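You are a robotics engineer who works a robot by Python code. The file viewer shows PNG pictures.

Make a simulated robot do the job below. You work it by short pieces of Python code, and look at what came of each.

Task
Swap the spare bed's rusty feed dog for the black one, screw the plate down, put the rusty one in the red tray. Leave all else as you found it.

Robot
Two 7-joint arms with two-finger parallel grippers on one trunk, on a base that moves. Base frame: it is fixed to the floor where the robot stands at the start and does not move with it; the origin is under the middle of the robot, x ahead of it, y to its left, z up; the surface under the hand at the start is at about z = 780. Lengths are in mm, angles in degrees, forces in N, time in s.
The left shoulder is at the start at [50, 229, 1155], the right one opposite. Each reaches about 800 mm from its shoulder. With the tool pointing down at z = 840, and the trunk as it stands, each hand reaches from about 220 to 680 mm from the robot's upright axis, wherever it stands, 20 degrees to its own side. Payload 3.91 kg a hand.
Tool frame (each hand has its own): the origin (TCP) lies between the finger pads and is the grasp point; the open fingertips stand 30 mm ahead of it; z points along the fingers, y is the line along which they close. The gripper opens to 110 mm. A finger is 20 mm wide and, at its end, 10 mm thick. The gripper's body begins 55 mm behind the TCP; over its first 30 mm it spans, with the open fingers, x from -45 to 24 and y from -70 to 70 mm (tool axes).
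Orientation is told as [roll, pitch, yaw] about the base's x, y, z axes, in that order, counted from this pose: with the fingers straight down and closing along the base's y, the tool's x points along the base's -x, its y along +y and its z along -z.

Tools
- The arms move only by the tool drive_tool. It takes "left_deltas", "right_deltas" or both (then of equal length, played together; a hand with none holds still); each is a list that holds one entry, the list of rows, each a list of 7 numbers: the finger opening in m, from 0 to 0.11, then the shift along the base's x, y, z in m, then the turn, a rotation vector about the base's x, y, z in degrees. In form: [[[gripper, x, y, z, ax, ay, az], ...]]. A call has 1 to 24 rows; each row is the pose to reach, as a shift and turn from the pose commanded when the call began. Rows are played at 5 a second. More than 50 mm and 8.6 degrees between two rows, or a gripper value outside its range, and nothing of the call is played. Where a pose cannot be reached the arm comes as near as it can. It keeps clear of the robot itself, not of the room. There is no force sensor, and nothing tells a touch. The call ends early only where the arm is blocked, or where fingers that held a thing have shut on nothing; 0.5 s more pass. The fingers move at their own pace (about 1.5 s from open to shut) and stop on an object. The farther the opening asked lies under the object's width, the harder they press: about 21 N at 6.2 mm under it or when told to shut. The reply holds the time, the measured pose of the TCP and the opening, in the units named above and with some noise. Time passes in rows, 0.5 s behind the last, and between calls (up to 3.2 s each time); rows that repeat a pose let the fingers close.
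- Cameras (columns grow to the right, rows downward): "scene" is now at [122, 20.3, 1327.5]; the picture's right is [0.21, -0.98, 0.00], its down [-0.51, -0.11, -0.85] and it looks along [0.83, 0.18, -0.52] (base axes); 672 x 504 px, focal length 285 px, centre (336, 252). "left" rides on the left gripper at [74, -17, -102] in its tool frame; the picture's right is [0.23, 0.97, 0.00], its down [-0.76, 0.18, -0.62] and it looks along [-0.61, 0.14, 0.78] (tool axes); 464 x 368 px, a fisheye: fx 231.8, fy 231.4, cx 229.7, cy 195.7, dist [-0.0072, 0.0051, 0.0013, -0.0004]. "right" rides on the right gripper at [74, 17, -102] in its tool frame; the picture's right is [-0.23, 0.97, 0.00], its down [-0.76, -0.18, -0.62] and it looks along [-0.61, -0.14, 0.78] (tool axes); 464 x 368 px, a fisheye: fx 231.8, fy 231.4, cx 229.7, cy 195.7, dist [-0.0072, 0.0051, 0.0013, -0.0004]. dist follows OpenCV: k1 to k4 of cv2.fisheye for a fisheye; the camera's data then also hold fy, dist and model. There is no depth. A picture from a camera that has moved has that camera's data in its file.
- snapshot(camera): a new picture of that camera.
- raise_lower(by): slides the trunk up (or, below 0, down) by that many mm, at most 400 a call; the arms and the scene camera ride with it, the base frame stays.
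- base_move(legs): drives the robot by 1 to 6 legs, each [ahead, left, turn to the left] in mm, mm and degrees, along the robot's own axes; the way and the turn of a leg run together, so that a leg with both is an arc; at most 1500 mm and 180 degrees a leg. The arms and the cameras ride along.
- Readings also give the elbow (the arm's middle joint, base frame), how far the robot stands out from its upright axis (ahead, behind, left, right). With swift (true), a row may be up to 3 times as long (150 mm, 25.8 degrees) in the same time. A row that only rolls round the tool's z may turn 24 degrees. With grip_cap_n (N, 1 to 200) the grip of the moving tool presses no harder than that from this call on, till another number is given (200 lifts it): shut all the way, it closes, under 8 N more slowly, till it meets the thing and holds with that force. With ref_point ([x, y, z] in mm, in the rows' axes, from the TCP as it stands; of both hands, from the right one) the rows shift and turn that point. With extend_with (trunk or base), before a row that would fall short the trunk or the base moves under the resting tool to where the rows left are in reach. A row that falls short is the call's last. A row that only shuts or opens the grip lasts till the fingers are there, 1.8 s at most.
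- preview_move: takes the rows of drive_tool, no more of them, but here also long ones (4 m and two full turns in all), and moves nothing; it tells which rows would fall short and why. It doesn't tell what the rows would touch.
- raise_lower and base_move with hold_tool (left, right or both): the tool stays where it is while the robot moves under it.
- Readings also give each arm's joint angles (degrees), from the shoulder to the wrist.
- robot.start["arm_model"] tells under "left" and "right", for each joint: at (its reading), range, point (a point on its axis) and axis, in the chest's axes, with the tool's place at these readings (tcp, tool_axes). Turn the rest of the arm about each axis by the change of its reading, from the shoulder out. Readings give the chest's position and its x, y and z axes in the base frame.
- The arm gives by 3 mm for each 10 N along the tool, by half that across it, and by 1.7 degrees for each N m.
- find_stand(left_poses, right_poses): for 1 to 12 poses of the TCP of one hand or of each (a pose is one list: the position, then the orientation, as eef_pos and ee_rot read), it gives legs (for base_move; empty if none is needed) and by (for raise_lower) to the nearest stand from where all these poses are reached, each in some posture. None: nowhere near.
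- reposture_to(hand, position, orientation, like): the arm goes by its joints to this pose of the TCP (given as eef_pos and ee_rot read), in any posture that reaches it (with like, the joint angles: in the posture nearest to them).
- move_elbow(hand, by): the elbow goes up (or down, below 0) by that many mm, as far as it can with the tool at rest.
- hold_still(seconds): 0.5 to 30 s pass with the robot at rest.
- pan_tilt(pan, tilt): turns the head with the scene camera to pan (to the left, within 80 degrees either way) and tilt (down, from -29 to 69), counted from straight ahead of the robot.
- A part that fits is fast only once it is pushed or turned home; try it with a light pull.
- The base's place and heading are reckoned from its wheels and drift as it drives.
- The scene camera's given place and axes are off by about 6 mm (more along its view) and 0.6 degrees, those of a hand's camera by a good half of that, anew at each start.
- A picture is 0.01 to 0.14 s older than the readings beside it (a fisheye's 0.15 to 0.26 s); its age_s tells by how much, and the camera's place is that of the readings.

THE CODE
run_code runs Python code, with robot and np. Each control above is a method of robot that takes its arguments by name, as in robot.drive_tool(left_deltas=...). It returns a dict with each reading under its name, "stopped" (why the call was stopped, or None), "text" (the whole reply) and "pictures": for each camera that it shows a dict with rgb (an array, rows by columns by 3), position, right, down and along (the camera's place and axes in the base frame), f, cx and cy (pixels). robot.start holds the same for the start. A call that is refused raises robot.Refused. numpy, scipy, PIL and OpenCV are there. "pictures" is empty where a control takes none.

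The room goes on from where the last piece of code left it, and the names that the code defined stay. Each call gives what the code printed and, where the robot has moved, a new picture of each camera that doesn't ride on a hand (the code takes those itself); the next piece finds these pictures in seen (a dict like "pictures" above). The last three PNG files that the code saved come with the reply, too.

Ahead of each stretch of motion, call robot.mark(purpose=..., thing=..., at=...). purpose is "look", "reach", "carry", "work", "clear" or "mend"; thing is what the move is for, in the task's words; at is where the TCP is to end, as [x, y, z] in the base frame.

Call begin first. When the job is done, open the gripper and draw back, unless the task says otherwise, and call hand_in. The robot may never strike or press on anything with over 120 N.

Request:
begin()

```text
The code runs in /workdir/runs/start0.
time: 0.0
left_eef_pos: [593.9, 229.0, 923.9]
left_ee_rot: [0.0, 0.1, 0.0]
left_finger_gap: 109.8
left_joint angles: [57.3, 9.8, -17.5, 60.9, 22.0, -114.6, 11.2]
left_elbow: [317.2, 277.3, 1004.1]
right_eef_pos: [395.4, -132.4, 1040.4]
right_ee_rot: [0.0, 0.0, 0.0]
right_finger_gap: 109.9
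right_joint angles: [82.2, 37.0, -66.2, 113.9, -88.0, 109.9, -104.0]
right_elbow: [306.6, -403.2, 1130.6]
trunk travel left (down, up): [-375.0, 128.0]
robot x, y, heading: [-1.5, 0.8, -0.0]
stands out: [640.0, 295.0, 336.0, 469.0]
chest position: [0.4, -0.6, 1153.6]
chest axes: [[1.0, 0.0, 0.0], [0.0, 1.0, 0.0], [0.0, 0.0, 1.0]]
head pan, tilt: [12.4, 31.4]
at 0 s; pictures: scene
```

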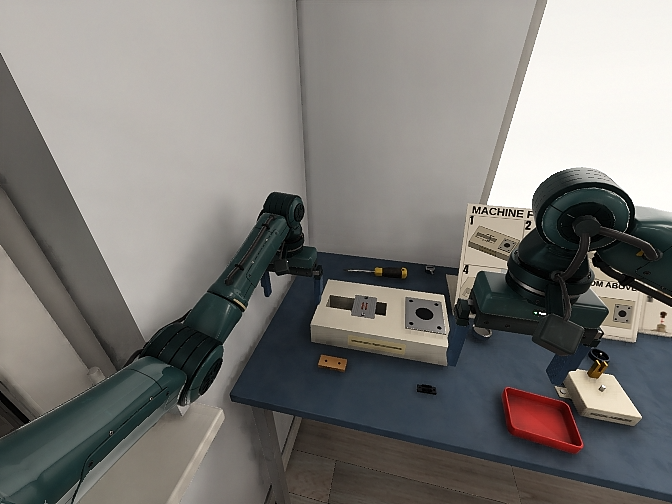

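```python
from PIL import Image
import cv2, json
print(robot.start.keys())
print(robot.start['text'])
print(json.dumps(robot.start['arm_model'],default=lambda o: np.array(o).tolist()))
def save(p,name,scale=1,crop=None):
    im=Image.fromarray(np.asarray(p['rgb']).astype(np.uint8))
    if crop: im=im.crop(crop)
    if scale!=1: im=im.resize((int(im.width*scale),int(im.height*scale)),Image.LANCZOS)
    im.save(name)
def snap(c):
    r=robot.snapshot(camera=c)
    return r['pictures'][c]
S0=snap('scene');L0=snap('left');R0=snap('right')
for p in (S0,L0,R0): print({k:v for k,v in p.items() if k!='rgb'})
save(S0,'s.png',3,(290,180,672,470));save(L0,'l.png',2);save(R0,'r.png',2)
```

```text
dict_keys(['stopped', 'text', 'time', 'left_eef_pos', 'left_ee_rot', 'left_finger_gap', 'left_joint angles', 'left_elbow', 'right_eef_pos', 'right_ee_rot', 'right_finger_gap', 'right_joint angles', 'right_elbow', 'trunk travel left (down, up)', 'robot x, y, heading', 'stands out', 'chest position', 'chest axes', 'head pan, tilt', 'pictures', 'arm_model'])
time: 0.0
left_eef_pos: [593.9, 229.0, 923.9]
left_ee_rot: [0.0, 0.1, 0.0]
left_finger_gap: 109.8
left_joint angles: [57.3, 9.8, -17.5, 60.9, 22.0, -114.6, 11.2]
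left_elbow: [317.2, 277.3, 1004.1]
right_eef_pos: [395.4, -132.4, 1040.4]
right_ee_rot: [0.0, 0.0, 0.0]
right_finger_gap: 109.9
right_joint angles: [82.2, 37.0, -66.2, 113.9, -88.0, 109.9, -104.0]
right_elbow: [306.6, -403.2, 1130.6]
trunk travel left (down, up): [-375.0, 128.0]
robot x, y, heading: [-1.5, 0.8, -0.0]
stands out: [640.0, 295.0, 336.0, 469.0]
chest position: [0.4, -0.6, 1153.6]
chest axes: [[1.0, 0.0, 0.0], [0.0, 1.0, 0.0], [0.0, 0.0, 1.0]]
head pan, tilt: [12.4, 31.4]
{"left": {"at": [57.26, 9.81, -17.51, 60.86, 22.03, -114.64, 11.16], "range": [[-66.0, 170.0], [-23.0, 147.0], [-147.0, 147.0], [2.0, 144.0], [-164.0, 164.0], [-115.0, 115.0], [-172.0, 172.0]], "point": [[50.0, 164.6, 0.0], [50.0, 229.0, 0.0], [127.1, 244.9, -49.6], [318.1, 275.9, -149.7], [412.8, 264.9, -126.5], [594.7, 229.0, -41.5], [594.7, 229.0, -96.5]], "axis": [[0.0, -1.0, 0.0], [0.5408, 0.0, 0.8411], [-0.8288, -0.1704, 0.5329], [-0.026, -0.9397, -0.3409], [-0.8917, 0.1759, -0.417], [-0.1935, -0.9811, 0.0], [0.0, 0.0, 1.0]], "slides": [false, false, false, false, false, false, false], "tcp": [594.7, 229.0, -231.5], "tool_axes": [[-1.0, 0.0, 0.0], [0.0, 1.0, 0.0], [0.0, 0.0, -1.0]]}, "right": {"at": [82.24, 36.99, -66.22, 113.92, -87.97, 109.94, -104.0], "range": [[-66.0, 170.0], [-23.0, 147.0], [-147.0, 147.0], [2.0, 144.0], [-164.0, 164.0], [-115.0, 115.0], [-172.0, 172.0]], "point": [[50.0, -164.6, 0.0], [50.0, -229.0, 0.0], [123.6, -284.9, -10.0], [307.4, -400.9, -26.9], [348.5, -318.4, 6.5], [394.9, -132.3, 76.0], [394.9, -132.3, 21.0]], "axis": [[0.0, -1.0, 0.0], [-0.135, 0.0, -0.9908], [0.7915, -0.6016, -0.1079], [-0.1168, -0.3221, 0.9395], [0.2274, 0.9121, 0.341], [-0.9703, 0.2419, 0.0001], [-0.0001, 0.0, -1.0]], "slides": [false, false, false, false, false, false, false], "tcp":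 [394.9, -132.3, -114.0], "tool_axes": [[-1.0, 0.0, 0.0001], [0.0, 1.0, 0.0], [-0.0001, 0.0, -1.0]]}}
{'position': array([ 122. ,   20.3, 1327.5]), 'right': array([ 0.214 , -0.9768,  0.    ]), 'down': array([-0.5082, -0.1113, -0.854 ]), 'along': array([ 0.8342,  0.1827, -0.5203]), 'f': 284.8, 'cx': 336.0, 'cy': 252.0, 'age_s': 0.052}
{'position': array([ 519.3,  212.4, 1025.8]), 'right': array([-2.272e-01,  9.738e-01, -5.000e-04]), 'down': array([0.7617, 0.178 , 0.6229]), 'along': array([ 0.6068,  0.1412, -0.7822]), 'f': 231.8, 'cx': 229.7, 'cy': 195.7, 'fy': 231.4, 'dist': array([-0.0072,  0.0051,  0.0013, -0.0004]), 'model': 'fisheye', 'age_s': 0.189}
{'position': array([ 322.1, -115.5, 1143.5]), 'right': array([ 2.264e-01,  9.741e-01, -5.000e-04]), 'down': array([ 0.7632, -0.1771,  0.6215]), 'along': array([ 0.6053, -0.141 , -0.7834]), 'f': 231.8, 'cx': 229.7, 'cy': 195.7, 'fy': 231.4, 'dist': array([-0.0072,  0.0051,  0.0013, -0.0004]), 'model': 'fisheye', 'age_s': 0.185}
at 0 s; pictures: s.png, l.png, r.png
```

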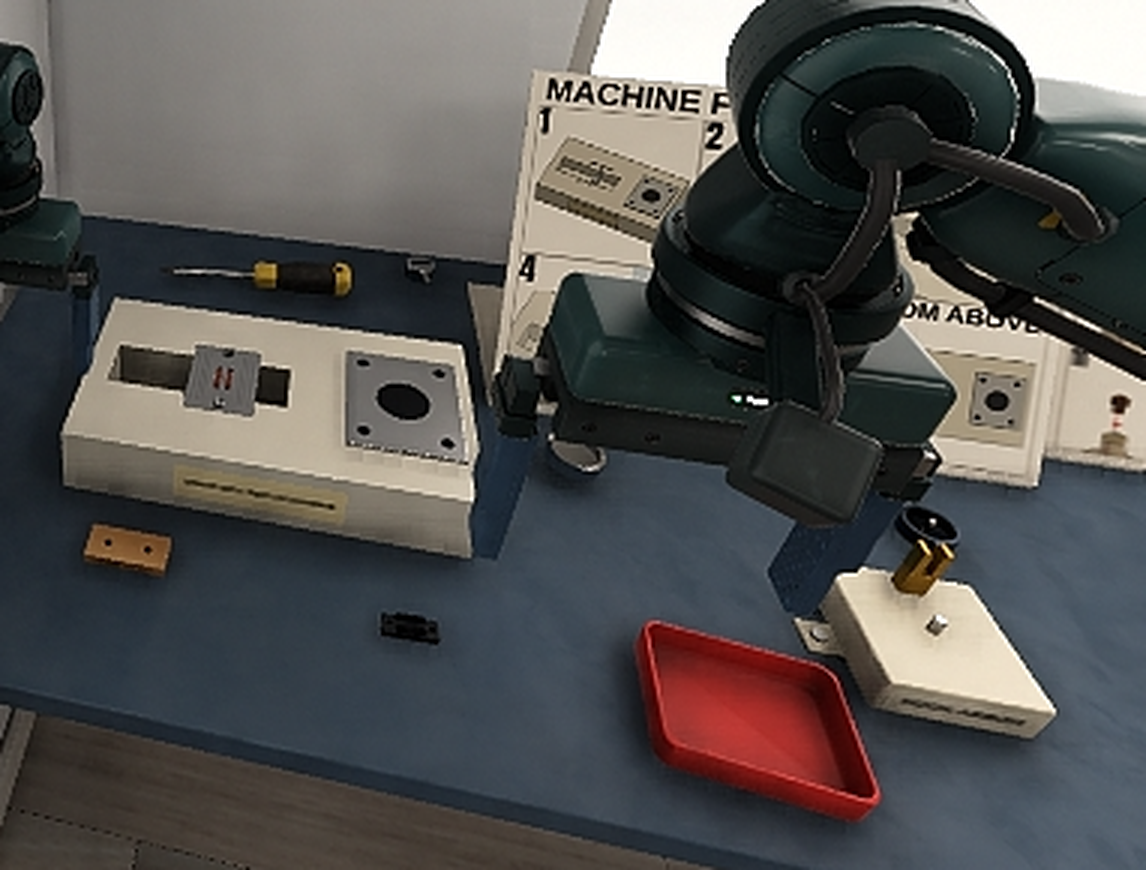

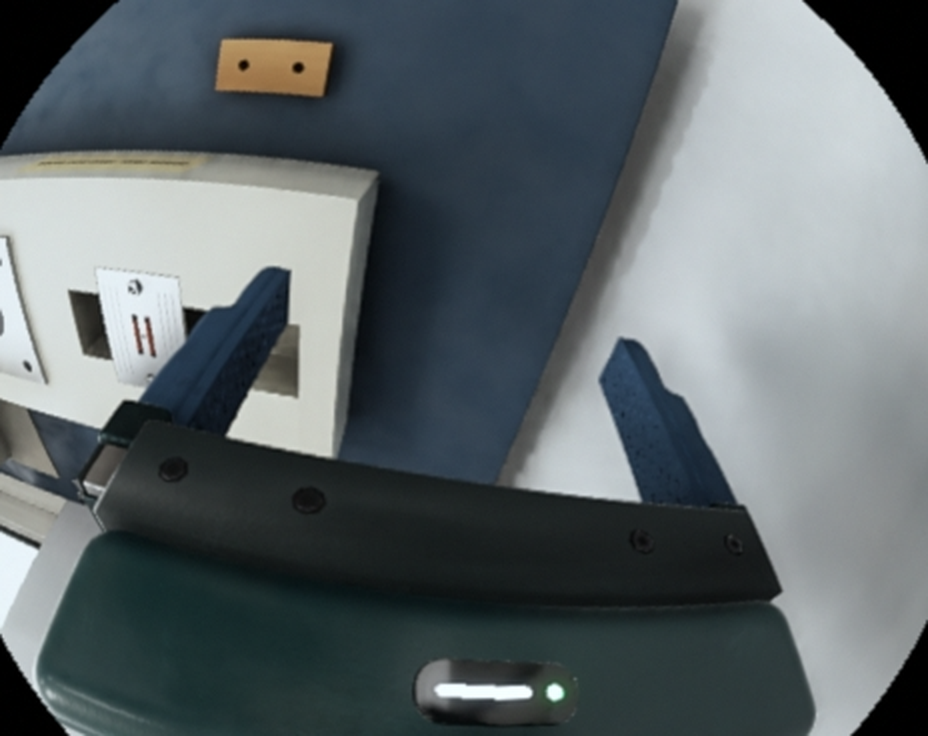

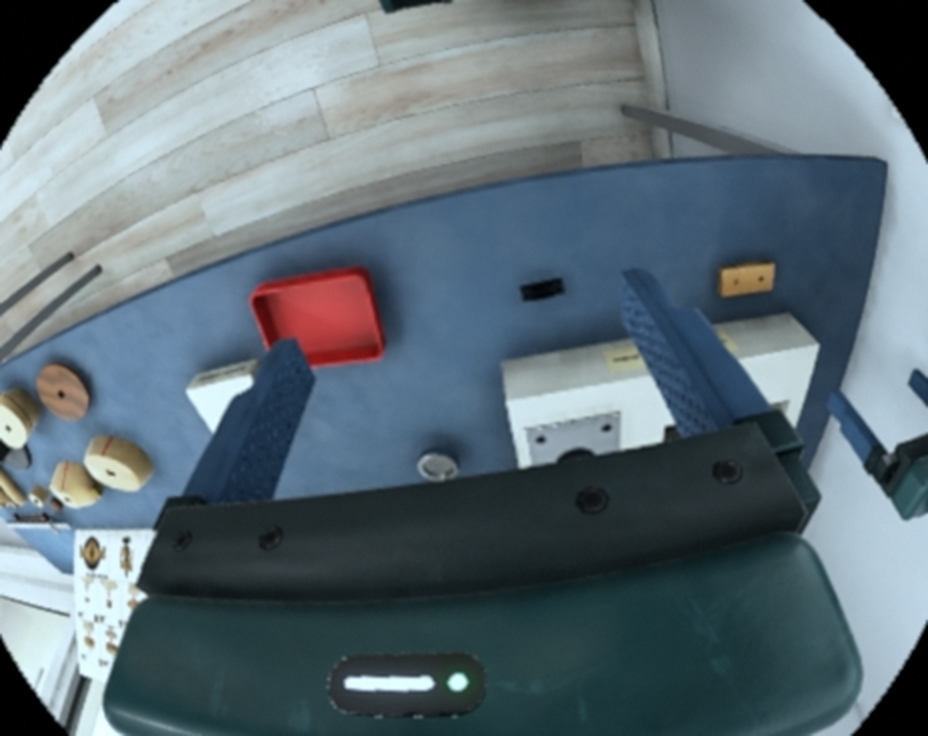

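```python
def avg(c,n=8):
    ps=[snap(c) for _ in range(n)]
    p=dict(ps[-1]); p['rgb']=np.mean([np.asarray(q['rgb'],float) for q in ps],0)
    for k in ('position','right','down','along'): p[k]=np.mean([q[k] for q in ps],0)
    return p
def ray(p,u,v):
    x=(u-p['cx'])/p['f']; y=(v-p['cy'])/p.get('fy',p['f'])
    if p.get('model')=='fisheye':
        rd=np.hypot(x,y); th=rd; k=p['dist']
        for _ in range(20):
            th=rd/(1+k[0]*th**2+k[1]*th**4+k[2]*th**6+k[3]*th**8)
        s=np.sin(th)/max(rd,1e-9); d=np.array([x*s,y*s,np.cos(th)])
    else: d=np.array([x,y,1.])
    d=d[0]*np.array(p['right'])+d[1]*np.array(p['down'])+d[2]*np.array(p['along'])
    return d/np.linalg.norm(d)
def onz(p,u,v,z):
    d=ray(p,u,v); o=np.array(p['position']); return o+d*(z-o[2])/d[2]
def proj(p,X):
    X=np.asarray(X,float)-np.array(p['position'])
    x=X@np.array(p['right']);y=X@np.array(p['down']);z=X@np.array(p['along'])
    if p.get('model')=='fisheye':
        r=np.hypot(x,y); th=np.arctan2(r,z);k=p['dist']
        rd=th*(1+k[0]*th**2+k[1]*th**4+k[2]*th**6+k[3]*th**8); s=rd/np.maximum(r,1e-9)
        return np.stack([p['cx']+p['f']*x*s,p['cy']+p['fy']*y*s],-1)
    return np.stack([p['cx']+p['f']*x/z,p['cy']+p['f']*y/z],-1)
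def tri(obs):
    A=np.zeros((3,3));b=np.zeros(3)
    for p,u,v in obs:
        d=ray(p,u,v);M=np.eye(3)-np.outer(d,d);A+=M;b+=M@np.array(p['position'])
    X=np.linalg.solve(A,b)
    return X,[np.round(proj(p,X)-[u,v],1) for p,u,v in obs]
def zoom(p,name,box,s,gamma=1,grid=True):
    from PIL import ImageDraw
    a=np.clip(np.asarray(p['rgb'],float),0,255); a=255*(a/255)**gamma
    im=Image.fromarray(a.astype(np.uint8)).crop(box); im=im.resize((int(im.width*s),int(im.height*s)),Image.BICUBIC)
    if grid:
        d=ImageDraw.Draw(im); st=10 if s>=6 else 20
        for u in range((box[0]//st+1)*st,box[2],st):
            x=(u+.5-box[0])*s; d.line([(x,0),(x,8)],fill=(0,255,0)); d.text((x+2,8),str(u),fill=(0,255,0))
        for v in range((box[1]//st+1)*st,box[3],st):
            y=(v+.5-box[1])*s; d.line([(0,y),(8,y)],fill=(0,255,0)); d.text((10,y-5),str(v),fill=(0,255,0))
    im.save(name)
np.set_printoptions(precision=2,suppress=True)
S0=avg('scene');L0=avg('left');R0=avg('right')
zoom(S0,'s.png',(305,255,455,400),7);zoom(L0,'l.png',(20,120,120,210),10);zoom(R0,'r.png',(250,125,295,165),16,0.5)
print(robot.snapshot(camera='scene')['text'])
```

```text
taken
at 0 s; pictures: s.png, l.png, r.png
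```

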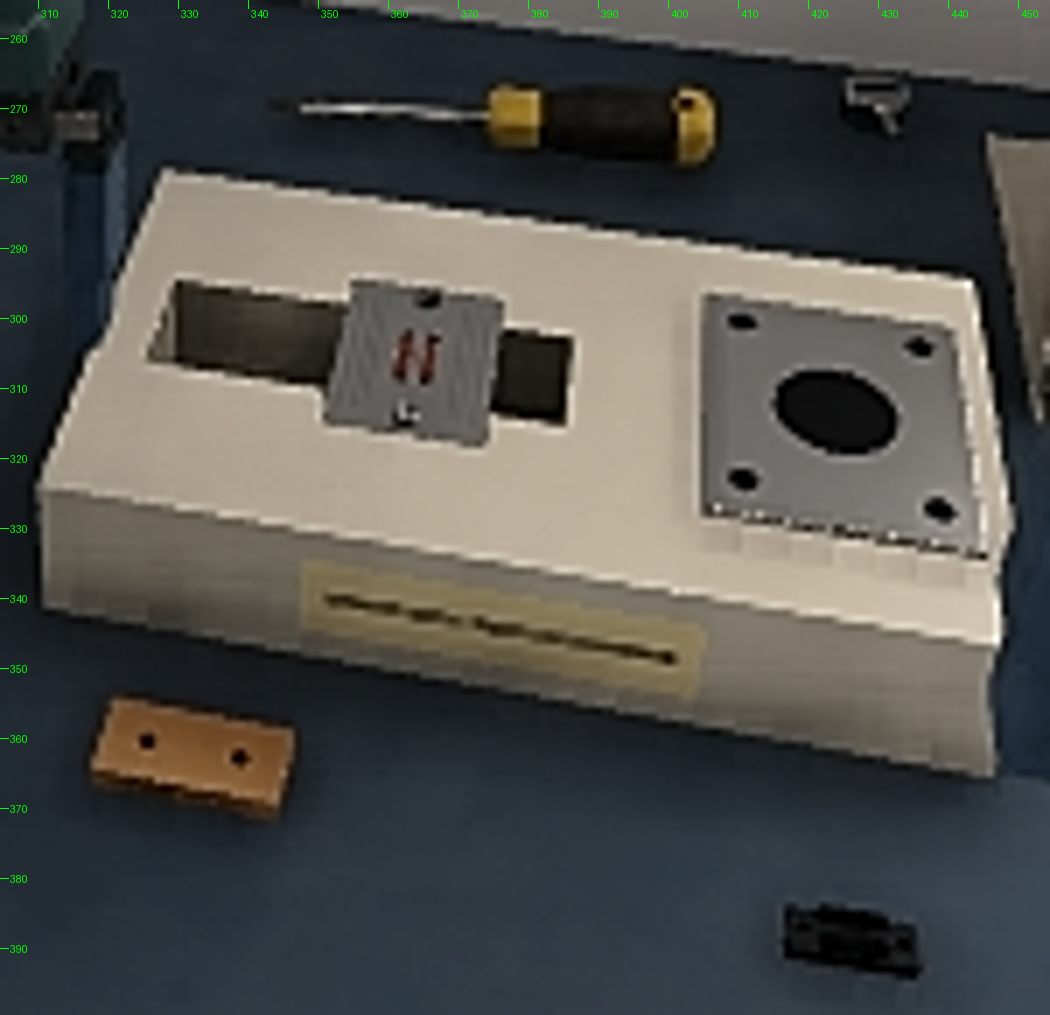

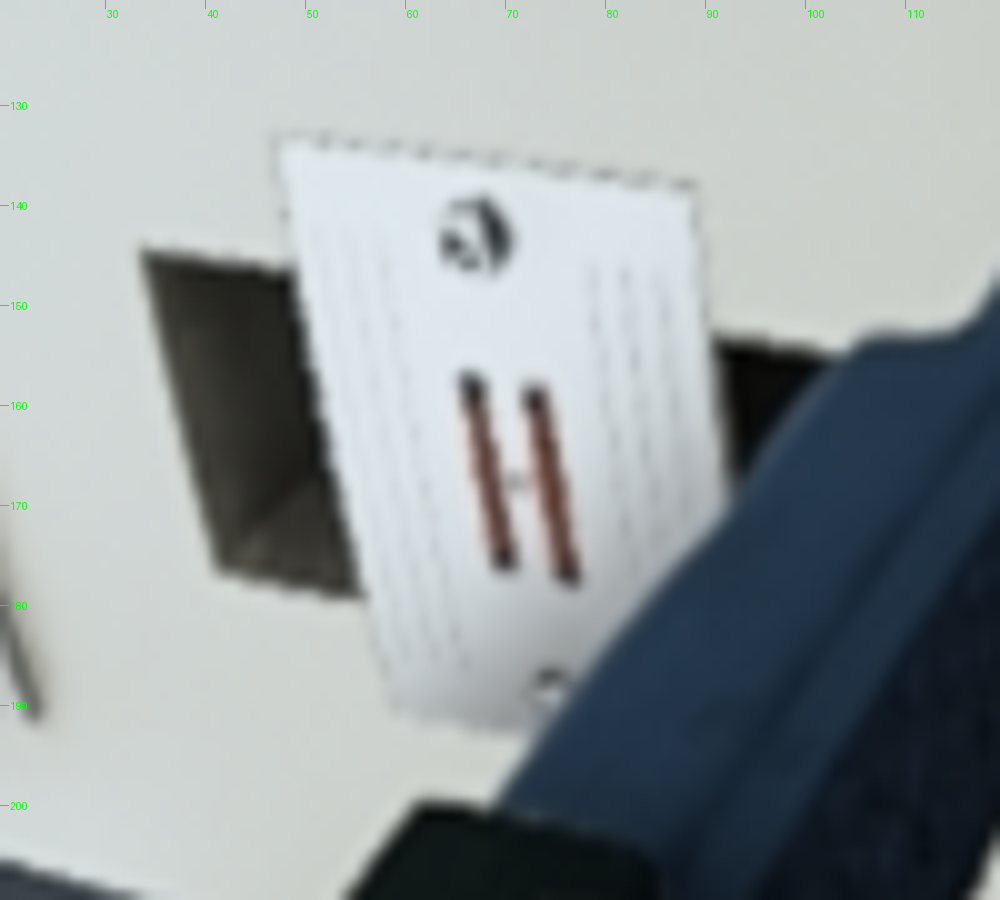

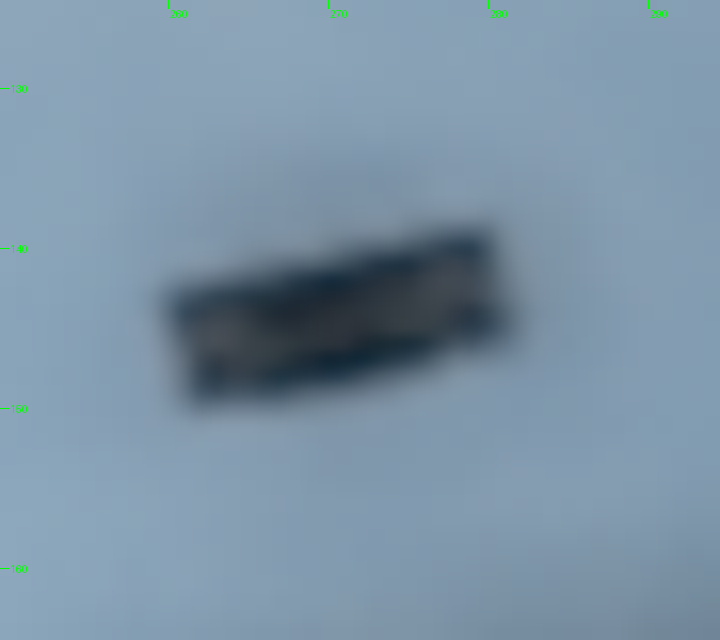

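```python
print('near screw',tri([(S0,362.3,313.7),(L0,67,143)]))
print('far screw',tri([(S0,365.7,297.3),(L0,74.7,189)]))
print('plate nearR',tri([(S0,374,318.3),(L0,47,133)]))
print('plate nearL',tri([(S0,350.5,315),(L0,89,138)]))
print('trench nearR',tri([(S0,385.3,315.2),(L0,33.5,144.3)]))
print('trench farR',tri([(S0,386.3,302.8),(L0,41.2,177)]))
print('trench farL',tri([(S0,329.5,294.5),(L0,149,198.5)]))
print('bed nearL',tri([(S0,309.8,323.8),(L0,179,98.5),(R0,409,172.5)]))
print('hole L',tri([(S0,325.5,360.3),(L0,148.7,33.7),(R0,380,139.3)]))
print('hole R',tri([(S0,338.7,362.6),(L0,121.6,32.3),(R0,368,140.6)]))
print('dog',tri([(S0,426,389),(R0,270.8,144.3)]))
for n,(u,v),z in [('sd tip',(343,269.5),790),('sd collar',(374,271),792),('sd end',(406.5,272.5),792),('foot',(430,269),785),('bed farL',(328,278.7),835),('bed farR',(443.5,294.5),835),('bed nearR',(447,346.7),835),('bed nearRb',(446.5,365.5),780),('bed nearLb',(310.3,341.3),780),('tray',(541,418),785),('dish',(482,331),785),('table nl',(231,396),780),('table fl',(309,252),780)]:
    print(n,onz(S0,u,v,z))
zoom(S0,'s.png',(450,190,672,350),5,grid=False)
```

```text
near screw (array([632.83,  67.48, 842.42]), [array([-0.1,  0.2]), array([-0.3,  0.5])])
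far screw (array([693.37,  66.98, 843.16]), [array([-0.1,  0.3]), array([-0.2,  0.7])])
plate nearR (array([625.18,  38.43, 840.51]), [array([-0.1,  0.3]), array([-0.3,  0.6])])
plate nearL (array([625.08,  94.98, 839.8 ]), [array([-0.1,  0.2]), array([-0.3,  0.5])])
trench nearR (array([641.45,  12.82, 840.74]), [array([-0.1,  0.2]), array([-0.2,  0.4])])
trench farR (array([686.62,  13.33, 841.31]), [array([0. , 0.1]), array([-0. ,  0.1])])
trench farL (array([687.01, 161.87, 840.97]), [array([-0.1,  0.2]), array([-0.3,  0.6])])
bed nearL (array([576.85, 181.64, 839.47]), [array([0.3, 0.2]), array([-1.5,  2.9]), array([ 0.7, -1.2])])
hole L (array([525.73, 131.91, 788.53]), [array([0.4, 0.1]), array([-0.6,  1.3]), array([ 0.6, -0.8])])
hole R (array([525.1 , 102.32, 789.54]), [array([0.1, 0.1]), array([-0.6,  0.9]), array([ 0.3, -0.4])])
dog (array([507.21, -85.15, 781.37]), [array([0.1, 0.2]), array([0.2, 0.2])])
sd tip [880.46 162.8  790.  ]
sd collar [890.87  61.99 792.  ]
sd end [904.94 -41.47 792.  ]
foot [ 952.45 -118.67  785.  ]
bed farL [762.31 184.12 835.  ]
bed farR [ 760.03 -133.75  835.  ]
bed nearR [ 580.43 -123.61  835.  ]
bed nearRb [ 576.66 -132.79  780.  ]
bed nearLb [577.42 184.22 780.  ]
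tray [ 490.76 -291.58  785.  ]
dish [ 697.28 -229.69  785.  ]
table nl [408.57 300.09 780.  ]
table fl [978.46 310.   780.  ]
at 0 s; pictures: s.png
```

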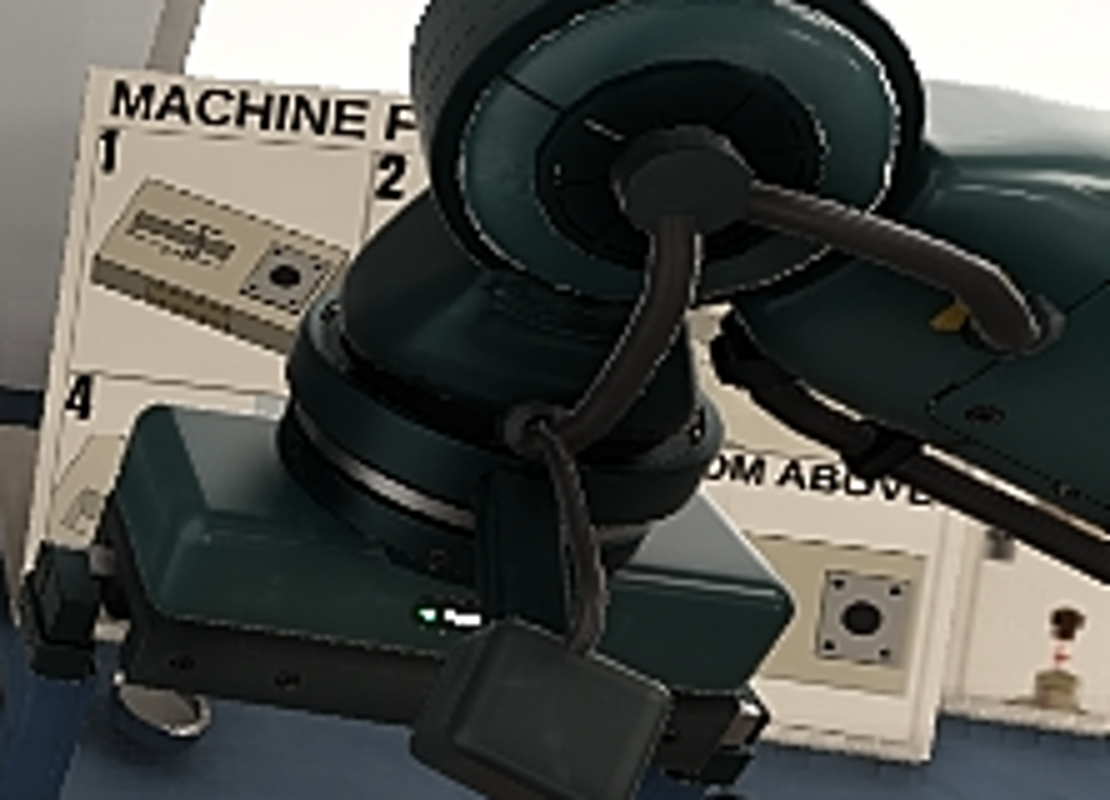

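```python
print('leg foot',onz(R0,311.5,55,0))
print('skirting',onz(R0,318,5,0),onz(R0,326,75,0),onz(R0,326,5,80),onz(R0,336,75,80))
print('table corner',onz(R0,443,80,780),onz(R0,200,103,780),onz(L0,338,3,780),onz(L0,250,238,780))
for z in (700,800,850,900,950): print('sill corner',z,onz(S0,223,410,z),onz(S0,160,500,z),onz(S0,180,403,z))
from scipy.spatial.transform import Rotation as Rot
from scipy.optimize import least_squares
AM=robot.start['arm_model']
R_down=np.array([[-1,0,0],[0,1,0],[0,0,-1.]]).T
def rpy2R(r): return Rot.from_euler('xyz',r,degrees=True).as_matrix()@R_down
def R2rpy(R): return Rot.from_matrix(R@R_down.T).as_euler('xyz',degrees=True)
def fk(h,q):
    m=AM[h];R=np.eye(3);t=np.zeros(3);pts=[]
    for i in range(7):
        p=np.array(m['point'][i]);a=np.array(m['axis'][i]);a=a/np.linalg.norm(a)
        pts.append(R@p+t)
        Ri=Rot.from_rotvec(a*np.radians(q[i]-m['at'][i])).as_matrix()
        t=R@(p-Ri@p)+t;R=R@Ri
    return R@np.array(m['tcp'])+t,R@np.array(m['tool_axes']).T,np.array(pts)
def ik(h,P,R,chest,q0,w=0.02):
    lo,hi=np.array(AM[h]['range']).T
    def f(q):
        p,r,_=fk(h,q)
        return np.r_[p+chest-P,Rot.from_matrix(r@R.T).as_rotvec(degrees=True)*3,w*(q-q0)]
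    s=least_squares(f,np.clip(q0,lo+1.1,hi-1.1),bounds=(lo+1,hi-1))
    return s.x,np.linalg.norm(s.fun[:6]),fk(h,s.x)[2]+chest
print(robot.find_stand(left_poses=[[893,45,815,0,0,90],[663,67,860,0,0,0],[525,117,820,0,0,0],[507,-85,812,0,0,90],[490,-290,825,0,0,0]],right_poses=[[633,67,1015,0,0,0],[693,67,1015,0,0,0]])['text'])
print(robot.find_stand(left_poses=[[893,45,815,0,0,-90]])['text'])
zoom(S0,'s.png',(0,250,340,504),3)
```

```text
leg foot [451.85 257.7    0.  ]
skirting [198.5 332.4   0. ] [562.46 322.75   0.  ] [207.91 339.47  80.  ] [549.8  344.39  80.  ]
table corner [411.16 301.63 780.  ] [ 408.38 -184.27  780.  ] [441.35 306.84 780.  ] [787.62 308.51 780.  ]
sill corner 700 [417.01 341.3  700.  ] [250.79 362.57 700.  ] [410.59 445.09 700.  ]
sill corner 800 [370.   290.14 800.  ] [230.27 308.02 800.  ] [364.6  377.39 800.  ]
sill corner 850 [346.49 264.56 850.  ] [220.   280.75 850.  ] [341.61 343.54 850.  ]
sill corner 900 [322.98 238.99 900.  ] [209.74 253.48 900.  ] [318.61 309.7  900.  ]
sill corner 950 [299.48 213.41 950.  ] [199.48 226.21 950.  ] [295.62 275.85 950.  ]
legs: None
by: None
legs: [[225.0, 0.0, 0.0], [0.0, 0.0, -90.0]]
by: 0.0
at 0 s; pictures: scene, s.png
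```

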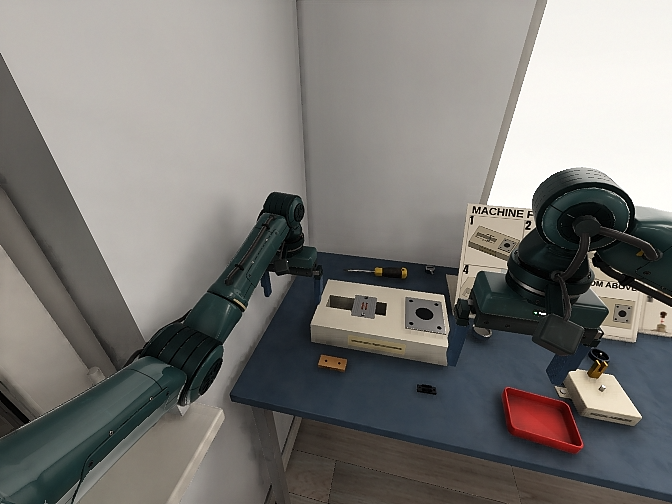

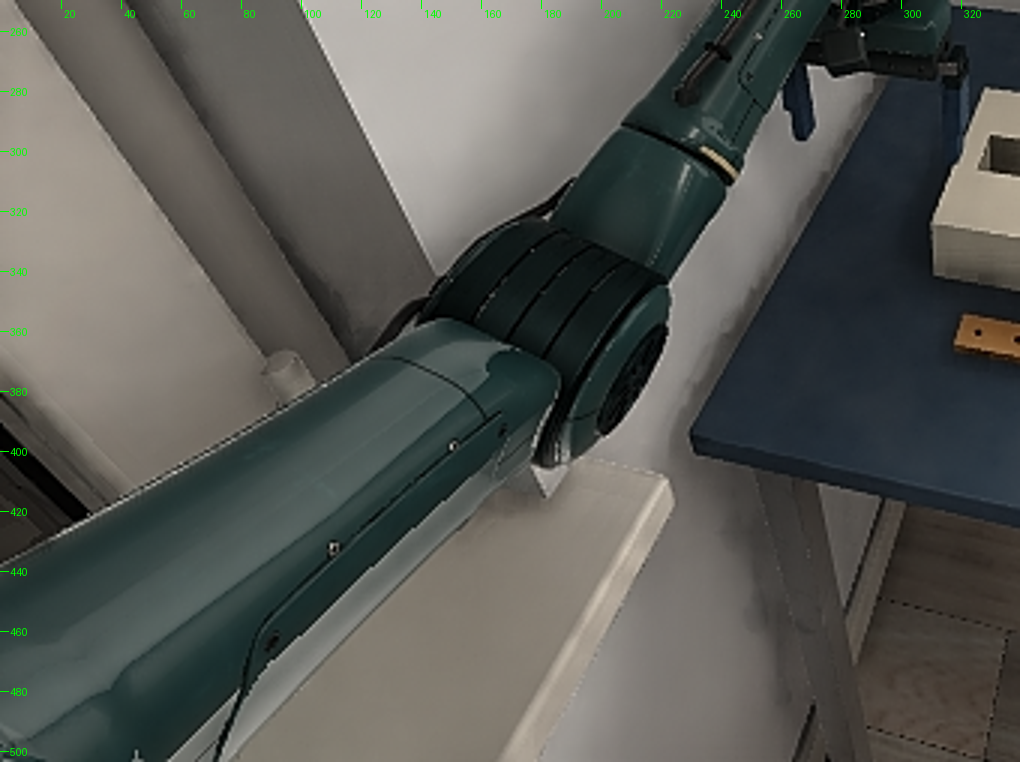

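```python
from scipy.spatial.transform import Slerp
last=dict(robot.start)
CMD={'left':[np.array([594.5,229.,923.]),rpy2R([0,0,0]),110.],'right':[np.array([395.2,-132.4,1040.4]),rpy2R([0,0,0]),110.]}
def mkrows(h,wps,g=None,v=40,w=7.5,n=None,ease=True,blend=25,gspan=(0,1)):
    P0,Rr0,g0=CMD[h]; g=g0 if g is None else g
    Ps=[P0];Rs=[Rr0]
    for p,r in wps:
        Ps.append(Ps[-1] if p is None else np.array(p,float)); Rs.append(Rs[-1] if r is None else (rpy2R(r) if np.ndim(r)==1 else r))
    c=[0]
    for i in range(1,len(Ps)):
        c.append(c[-1]+max(np.linalg.norm(Ps[i]-Ps[i-1])/v,np.degrees(Rot.from_matrix(Rs[i]@Rs[i-1].T).magnitude())/w,1e-3))
    T=c[-1]
    if n is None: n=int(np.ceil(T+(1.5 if ease else 0)-1e-6))
    sp=np.ones(n)
    if ease and n>=3: sp[0]=.5;sp[-1]=.3;sp[-2]=.7
    s=np.cumsum(sp)/sp.sum()*T; s[-1]=T
    sl=Slerp(c,Rot.from_matrix(np.array(Rs)));Ps=np.array(Ps)
    out=[]
    for si in s:
        f=np.clip((si/T-gspan[0])/(gspan[1]-gspan[0]),0,1)
        out.append((np.array([np.interp(si,c,Ps[:,k]) for k in range(3)]),sl(min(si,T)).as_matrix(),g if f>0 else g0))
    return out
def torows(h,poses):
    P0,Rr0,_=CMD[h]
    return [[[float(g)/1000]+[float(x) for x in (p-P0)/1000]+[float(x) for x in Rot.from_matrix(r@Rr0.T).as_rotvec(degrees=True)] for p,r,g in poses]]
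def show(r):
    print('t',r.get('time'),'stopped:',r['stopped'],'| chest',r.get('chest position'))
    for h in ('left','right'):
        print(' ',h,r[h+'_eef_pos'],r[h+'_ee_rot'],'gap',r[h+'_finger_gap'],'cmd',CMD[h][0],'q',r[h+'_joint angles'],'elb',r[h+'_elbow'])
def play(left=None,right=None,quiet=False,**kw):
    global last
    d={h:p for h,p in (('left',left),('right',right)) if p}
    n=max(len(p) for p in d.values())
    for h in d: d[h]=d[h]+[d[h][-1]]*(n-len(d[h]))
    for i in range(0,n,24):
        r=robot.drive_tool(**{h+'_deltas':torows(h,p[i:i+24]) for h,p in d.items()},**kw); last=r
        if r['stopped']:
            print(r['text'])
            for h,p in d.items(): CMD[h]=[np.array(r[h+'_eef_pos'],float),rpy2R(r[h+'_ee_rot']),p[i:i+24][-1][2]]
            raise RuntimeError('stopped')
        for h,p in d.items(): CMD[h]=list(p[i:i+24][-1])
    if not quiet: show(r)
    return r
def prev(h,poses):
    print(robot.preview_move(**{h+'_deltas':torows(h,poses)})['text'])
R_hand=np.array([[0,0,1.],[1,0,0],[0,1,0]]).T
pp=mkrows('right',[([390,-70,965],R_hand)],g=60)
print(len(pp),R2rpy(R_hand)); prev('right',pp)
q=np.array(last['right_joint angles'],float)
for p,r,g in pp: q,e,pts=ik('right',p,r,np.array([0,0,1154.]),q)
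print(q,e,pts[3])
```

```text
solution.py:74: UserWarning: Gimbal lock detected. Setting third angle to zero since it is not possible to uniquely determine all angles.
18 [90. 90.  0.]
every row is in reach
[ 25.96  48.26 -44.25 108.17 -40.23  47.62 -86.9 ] 0.00044700301717659876 [ 157.84 -451.03  965.32]
at 0 s; pictures: scene
```

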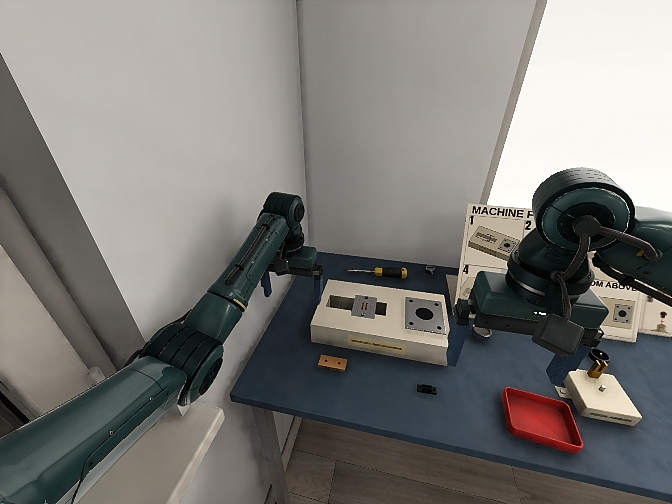

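```python
import warnings; warnings.filterwarnings('ignore')
robot.mark(purpose='reach',thing='screwdriver',at=[390,-70,965])
play(right=pp)
S1=avg('scene');R1=avg('right',3)
zoom(S1,'s.png',(450,190,672,350),5,grid=False);save(R1,'r.png',2)
```

```text
t 4.0 stopped: None | chest [0.4, -0.6, 1153.7]
  left [593.9, 229.0, 923.9] [0.0, 0.1, 0.0] gap 109.8 cmd [594.5 229.  923. ] q [57.2, 9.8, -17.5, 60.9, 22.0, -114.6, 11.2] elb [317.2, 277.3, 1004.1]
  right [388.7, -68.7, 966.5] [35.7, 89.7, -54.3] gap 59.8 cmd [390. -70. 965.] q [30.9, 51.3, -51.5, 108.6, -34.0, 44.5, -91.8] elb [168.4, -462.4, 981.3]
at 4 s; pictures: scene, s.png, r.png
```

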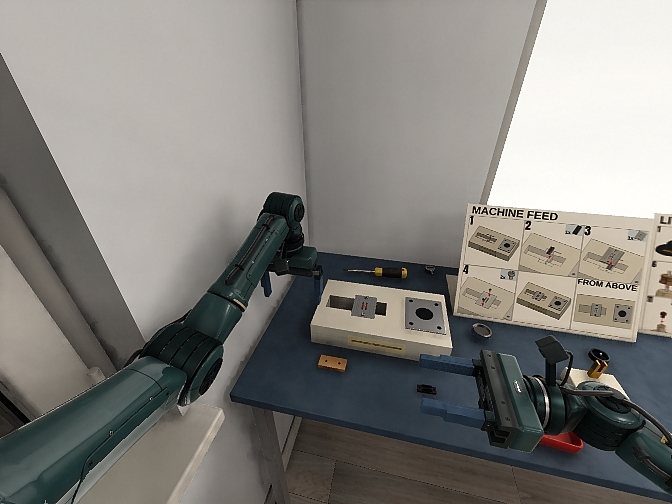

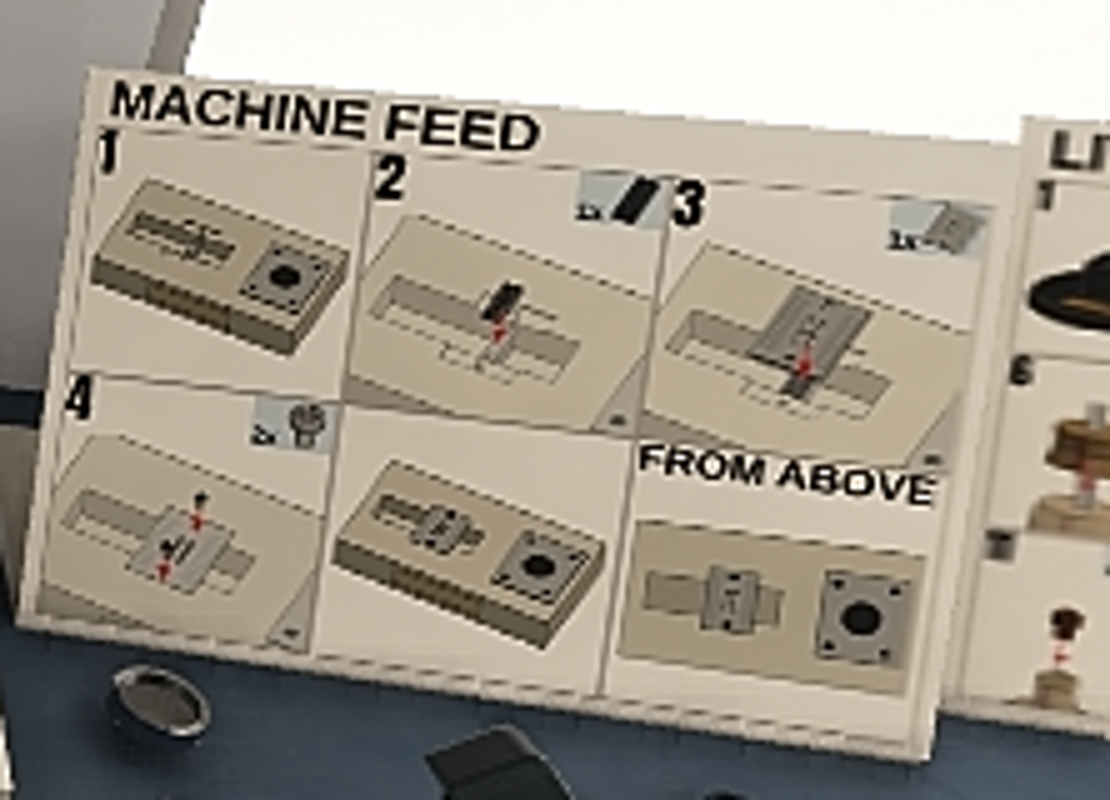

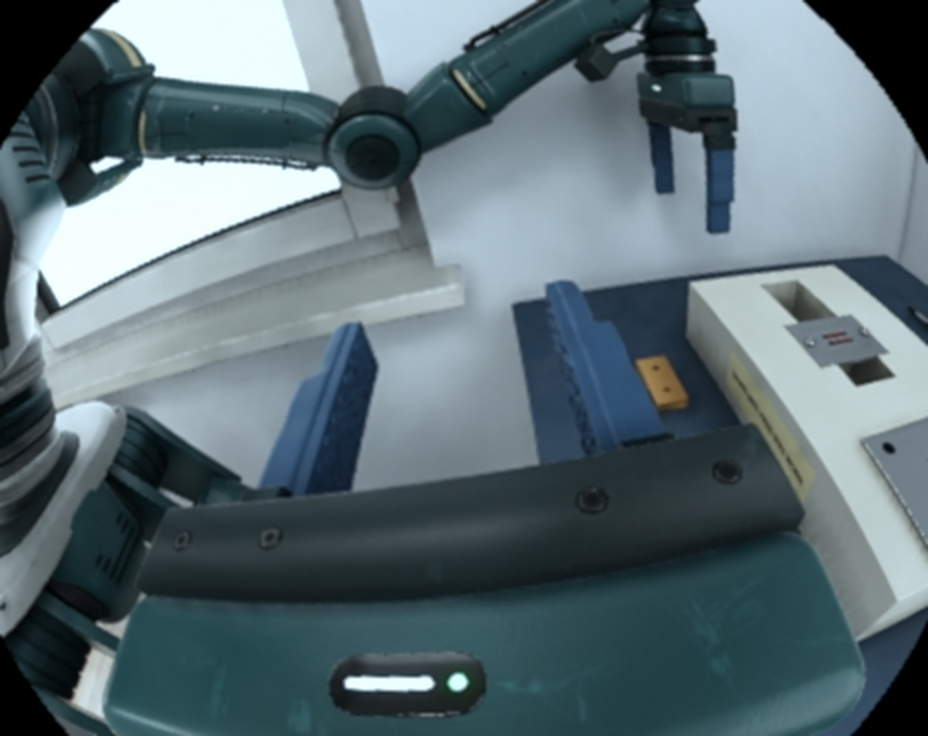

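```python
def ony(p,u,v,y):
    d=ray(p,u,v); o=np.array(p['position']); return o+d*(y-o[1])/d[1]
for u,v in [(32,105),(19,135),(21,165),(28,210),(62,208),(40,245),(15,300),(82,220),(75,270),(43,335),(120,240)]:
    print((u,v),ony(R1,u,v,0),ony(R1,u,v,80),ony(R1,u,v,150))
print(ray(R0,208,4),[onz(R0,208,4,z) for z in (200,400,600)])
zoom(R1,'r.png',(375,135,460,200),12)
zoom(S1,'s.png',(515,215,650,285),8,grid=False)
zoom(S1,'l.png',(455,260,640,335),6,grid=False)
print(last['text'])
```

```text
(32, 105) [ 220.14    0.   1055.08] [ 132.07   80.   1062.18] [  55.01  150.   1068.38]
(19, 135) [ 178.38    0.   1036.69] [  70.67   80.   1035.14] [ -23.58  150.   1033.77]
(21, 165) [ 151.21    0.   1005.3 ] [ 30.73  80.   988.97] [-74.7  150.   974.69]
(28, 210) [ 99.08   0.   944.16] [-45.93  80.   899.08] [-172.82  150.    859.64]
(62, 208) [173.41   0.   933.42] [ 63.36  80.   883.29] [-32.94 150.   839.43]
(40, 245) [ 51.09   0.   874.82] [-116.48   80.    797.13] [-263.11  150.    729.15]
(15, 300) [-507.37    0.    600.84] [-937.6   80.   394.3] [-1314.05   150.     213.58]
(82, 220) [192.32   0.   909.64] [ 91.16  80.   848.33] [  2.65 150.   794.68]
(75, 270) [ 81.63  -0.   806.09] [-71.58  80.   696.08] [-205.64  150.    599.82]
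(43, 335) [-999.74    0.     82.76] [-1661.54    80.    -367.44] [-2240.61   150.    -761.37]
(120, 240) [227.78   0.   867.85] [143.31  80.   786.88] [ 69.39 150.   716.03]
[-0.18 -0.05 -0.98] [array([ 153.94, -158.85,  200.  ]), array([ 189.58, -149.66,  400.  ]), array([ 225.23, -140.47,  600.  ])]
time: 4.0
left_eef_pos: [593.9, 229.0, 923.9]
left_ee_rot: [0.0, 0.1, 0.0]
left_finger_gap: 109.8
left_joint angles: [57.2, 9.8, -17.5, 60.9, 22.0, -114.6, 11.2]
left_elbow: [317.2, 277.3, 1004.1]
right_eef_pos: [388.7, -68.7, 966.5]
right_ee_rot: [35.7, 89.7, -54.3]
right_finger_gap: 59.8
right_joint angles: [30.9, 51.3, -51.5, 108.6, -34.0, 44.5, -91.8]
right_elbow: [168.4, -462.4, 981.3]
right joints allow a turn about the tool's z of: [330.0, -100.0]
trunk travel left (down, up): [-375.0, 128.0]
robot x, y, heading: [-1.5, 0.8, -0.0]
stands out: [640.0, 295.0, 336.0, 535.0]
chest position: [0.4, -0.6, 1153.7]
chest axes: [[1.0, 0.0, 0.0], [0.0, 1.0, 0.0], [0.0, 0.0, 1.0]]
head pan, tilt: [12.4, 31.4]
at 4 s; pictures: r.png, s.png, l.png
```

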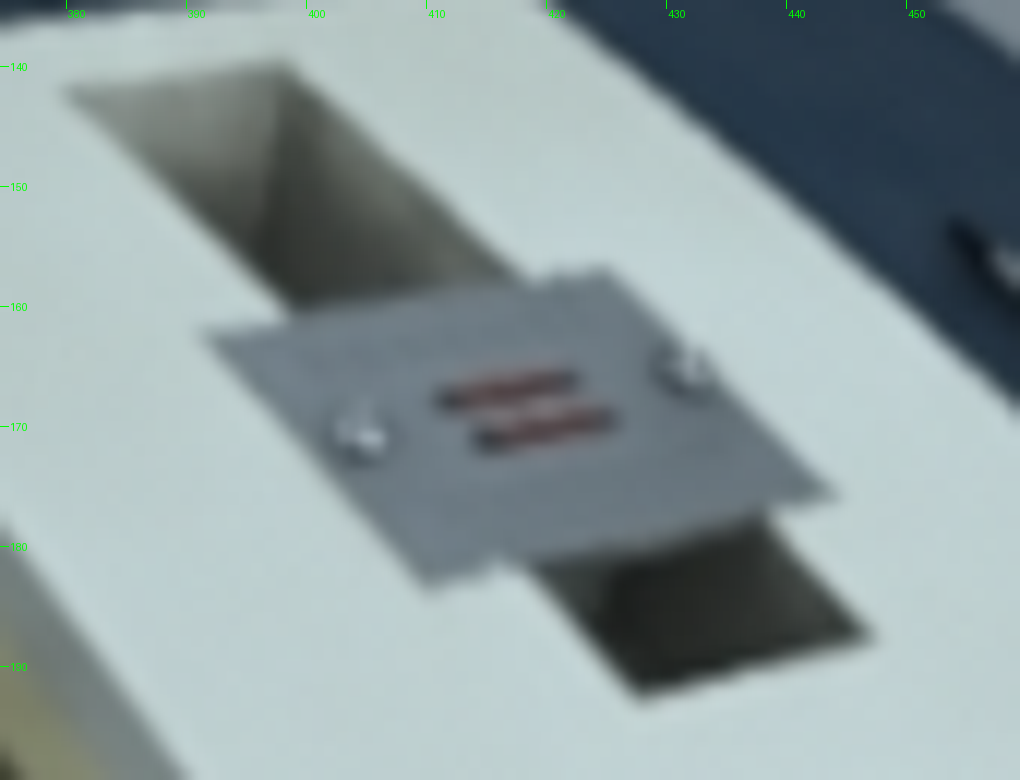

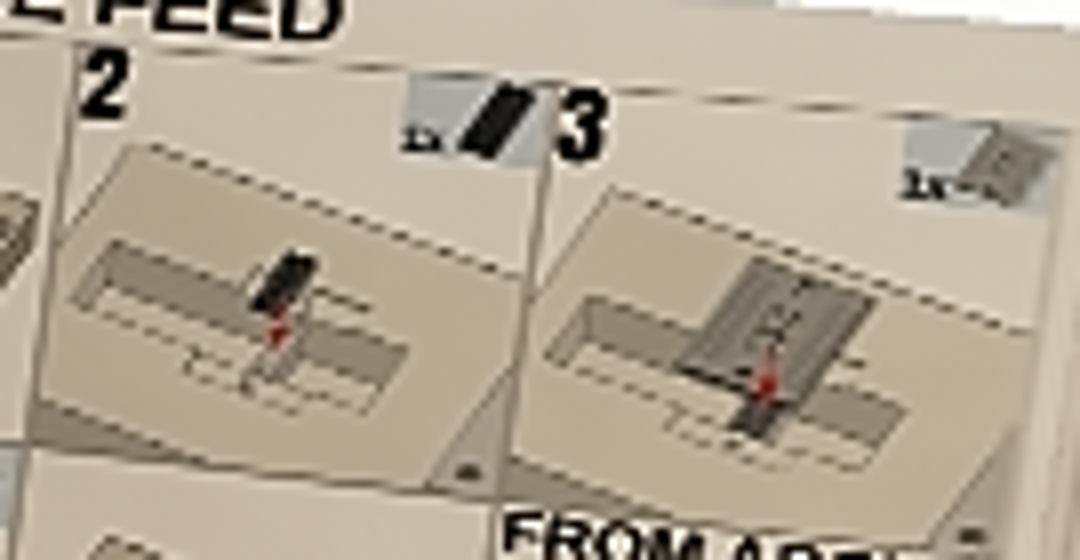

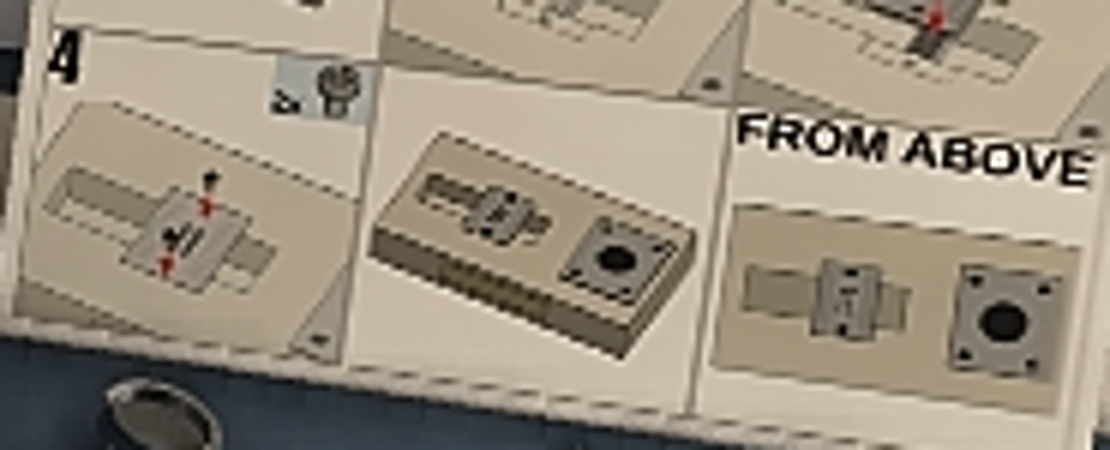

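```python
a=onz(S1,454,315.5,780);b=onz(S1,636,342,780);print(a,b)
print('top',ony(S1,467.5,204,a[1]))
print('gripper body corners',onz(S1,482,350,990),onz(S1,490,432,990),onz(S1,520,358,990),onz(S1,543,434,990))
print('dish',tri([(S1,482,330),(R0,219,232.5)]))
print('winder top',onz(S1,600,357,850),onz(S1,600,357,900),onz(S1,583,417,780),onz(S1,636,426,780))
print('tray corners',[onz(S1,u,v,800) for u,v in [(504,388),(569,402),(583,447),(507,430)]])
print(tri([(S0,504.5,388.5),(R0,192,179)]),tri([(S0,507.5,430),(R0,183,134)]),tri([(S0,583,447),(R0,126,146)]))
print('screws',tri([(S0,362.3,313.7),(L0,67,143),(R1,404.5,170.7)]),tri([(S0,365.7,297.3),(L0,74.7,189),(R1,431.3,165.3)]))
print('tip',tri([(S0,343,269.5),(R1,453.5,153)]))
zoom(S1,'s.png',(335,255,415,290),14,0.6)
```

```text
[ 745.87 -169.92  780.  ] [ 745.15 -590.64  780.  ]
top [ 898.44 -169.92 1040.83]
gripper body corners [ 440.98 -127.51  990.  ] [ 322.29 -112.17  990.  ] [ 437.6  -177.05  990.  ] [ 332.65 -169.26  990.  ]
dish (array([ 685.34, -224.03,  798.52]), [array([0. , 0.4]), array([0.1, 0.4])])
winder top [ 605.45 -416.58  850.  ] [ 554.85 -370.86  900.  ] [ 513.39 -373.01  780.  ] [ 515.74 -460.22  780.  ]
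tray corners [array([ 530.1 , -233.65,  800.  ]), array([ 525.42, -346.91,  800.  ]), array([ 442.83, -333.4 ,  800.  ]), array([ 444.95, -216.68,  800.  ])]
(array([ 546.34, -243.33,  779.03]), [array([-0.7, -0.6]), array([-0.7, -0.4])]) (array([ 451.52, -224.14,  788.27]), [array([0.9, 0.6]), array([0.9, 0.2])]) (array([ 433.99, -321.78,  813.97]), [array([-1.4, -0.2]), array([-1. ,  0.3])])
screws (array([631.74,  67.82, 842.31]), [array([-0.3,  0.5]), array([-0.1, -0.5]), array([ 1. , -0.6])]) (array([691.99,  67.47, 843.19]), [array([-0.3,  0.6]), array([-0.1, -0.2]), array([ 0.9, -0.6])])
tip (array([881.28, 163.7 , 786.96]), [array([-0.2,  0.6]), array([ 0.6, -0.5])])
at 4 s; pictures: s.png
```

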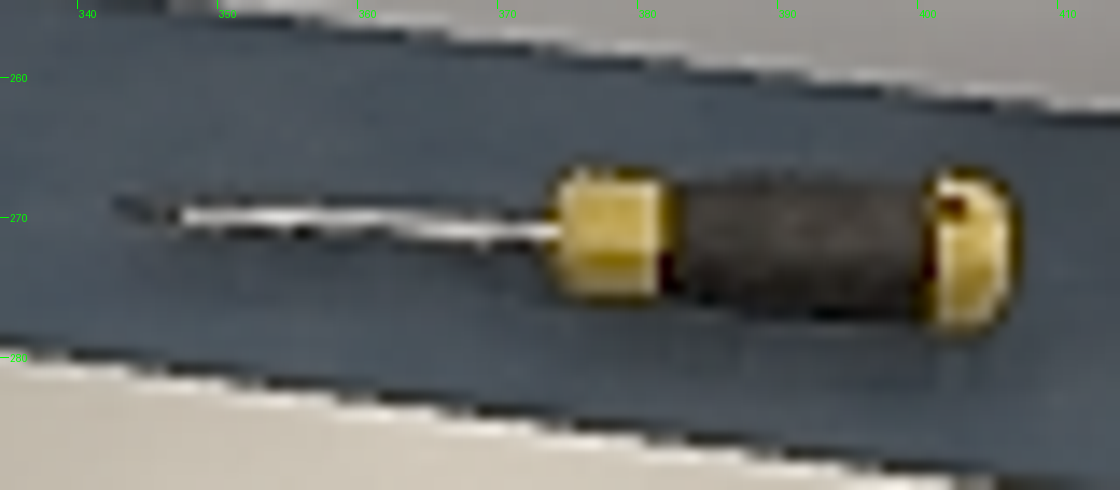

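```python
robot.mark(purpose='reach',thing='screwdriver',at=[849,104,924])
r=robot.base_move(legs=[[255,-125,0]]); print(r['stopped'])
r=robot.pan_tilt(pan=22,tilt=54); last=r; print(r['text'])
for h in CMD: CMD[h][0]=np.array(r[h+'_eef_pos'],float); CMD[h][1]=rpy2R(r[h+'_ee_rot'])
S2=avg('scene');L2=avg('left',4);R2=avg('right',4)
save(L2,'l.png',2);save(R2,'r.png',2)
```

```text
None
time: 7.5
left_eef_pos: [854.9, 102.5, 923.4]
left_ee_rot: [0.0, 0.1, 0.0]
left_finger_gap: 109.8
left_joint angles: [57.2, 9.8, -17.5, 60.9, 22.0, -114.6, 11.2]
left_elbow: [577.3, 151.8, 1003.9]
right_eef_pos: [650.3, -194.1, 964.6]
right_ee_rot: [159.0, 89.9, 69.1]
right_finger_gap: 59.8
right_joint angles: [30.6, 51.0, -51.2, 108.2, -33.7, 44.9, -92.2]
right_elbow: [426.8, -587.4, 980.8]
trunk travel left (down, up): [-375.0, 128.0]
robot x, y, heading: [260.4, -126.5, 0.1]
stands out: [640.0, 295.0, 336.0, 534.0]
chest position: [261.5, -126.4, 1154.8]
chest axes: [[1.0, 0.0004, 0.0], [-0.0004, 1.0, 0.0], [0.0, 0.0, 1.0]]
head pan, tilt: [22.0, 54.0]
at 8 s; pictures: scene, l.png, r.png
```

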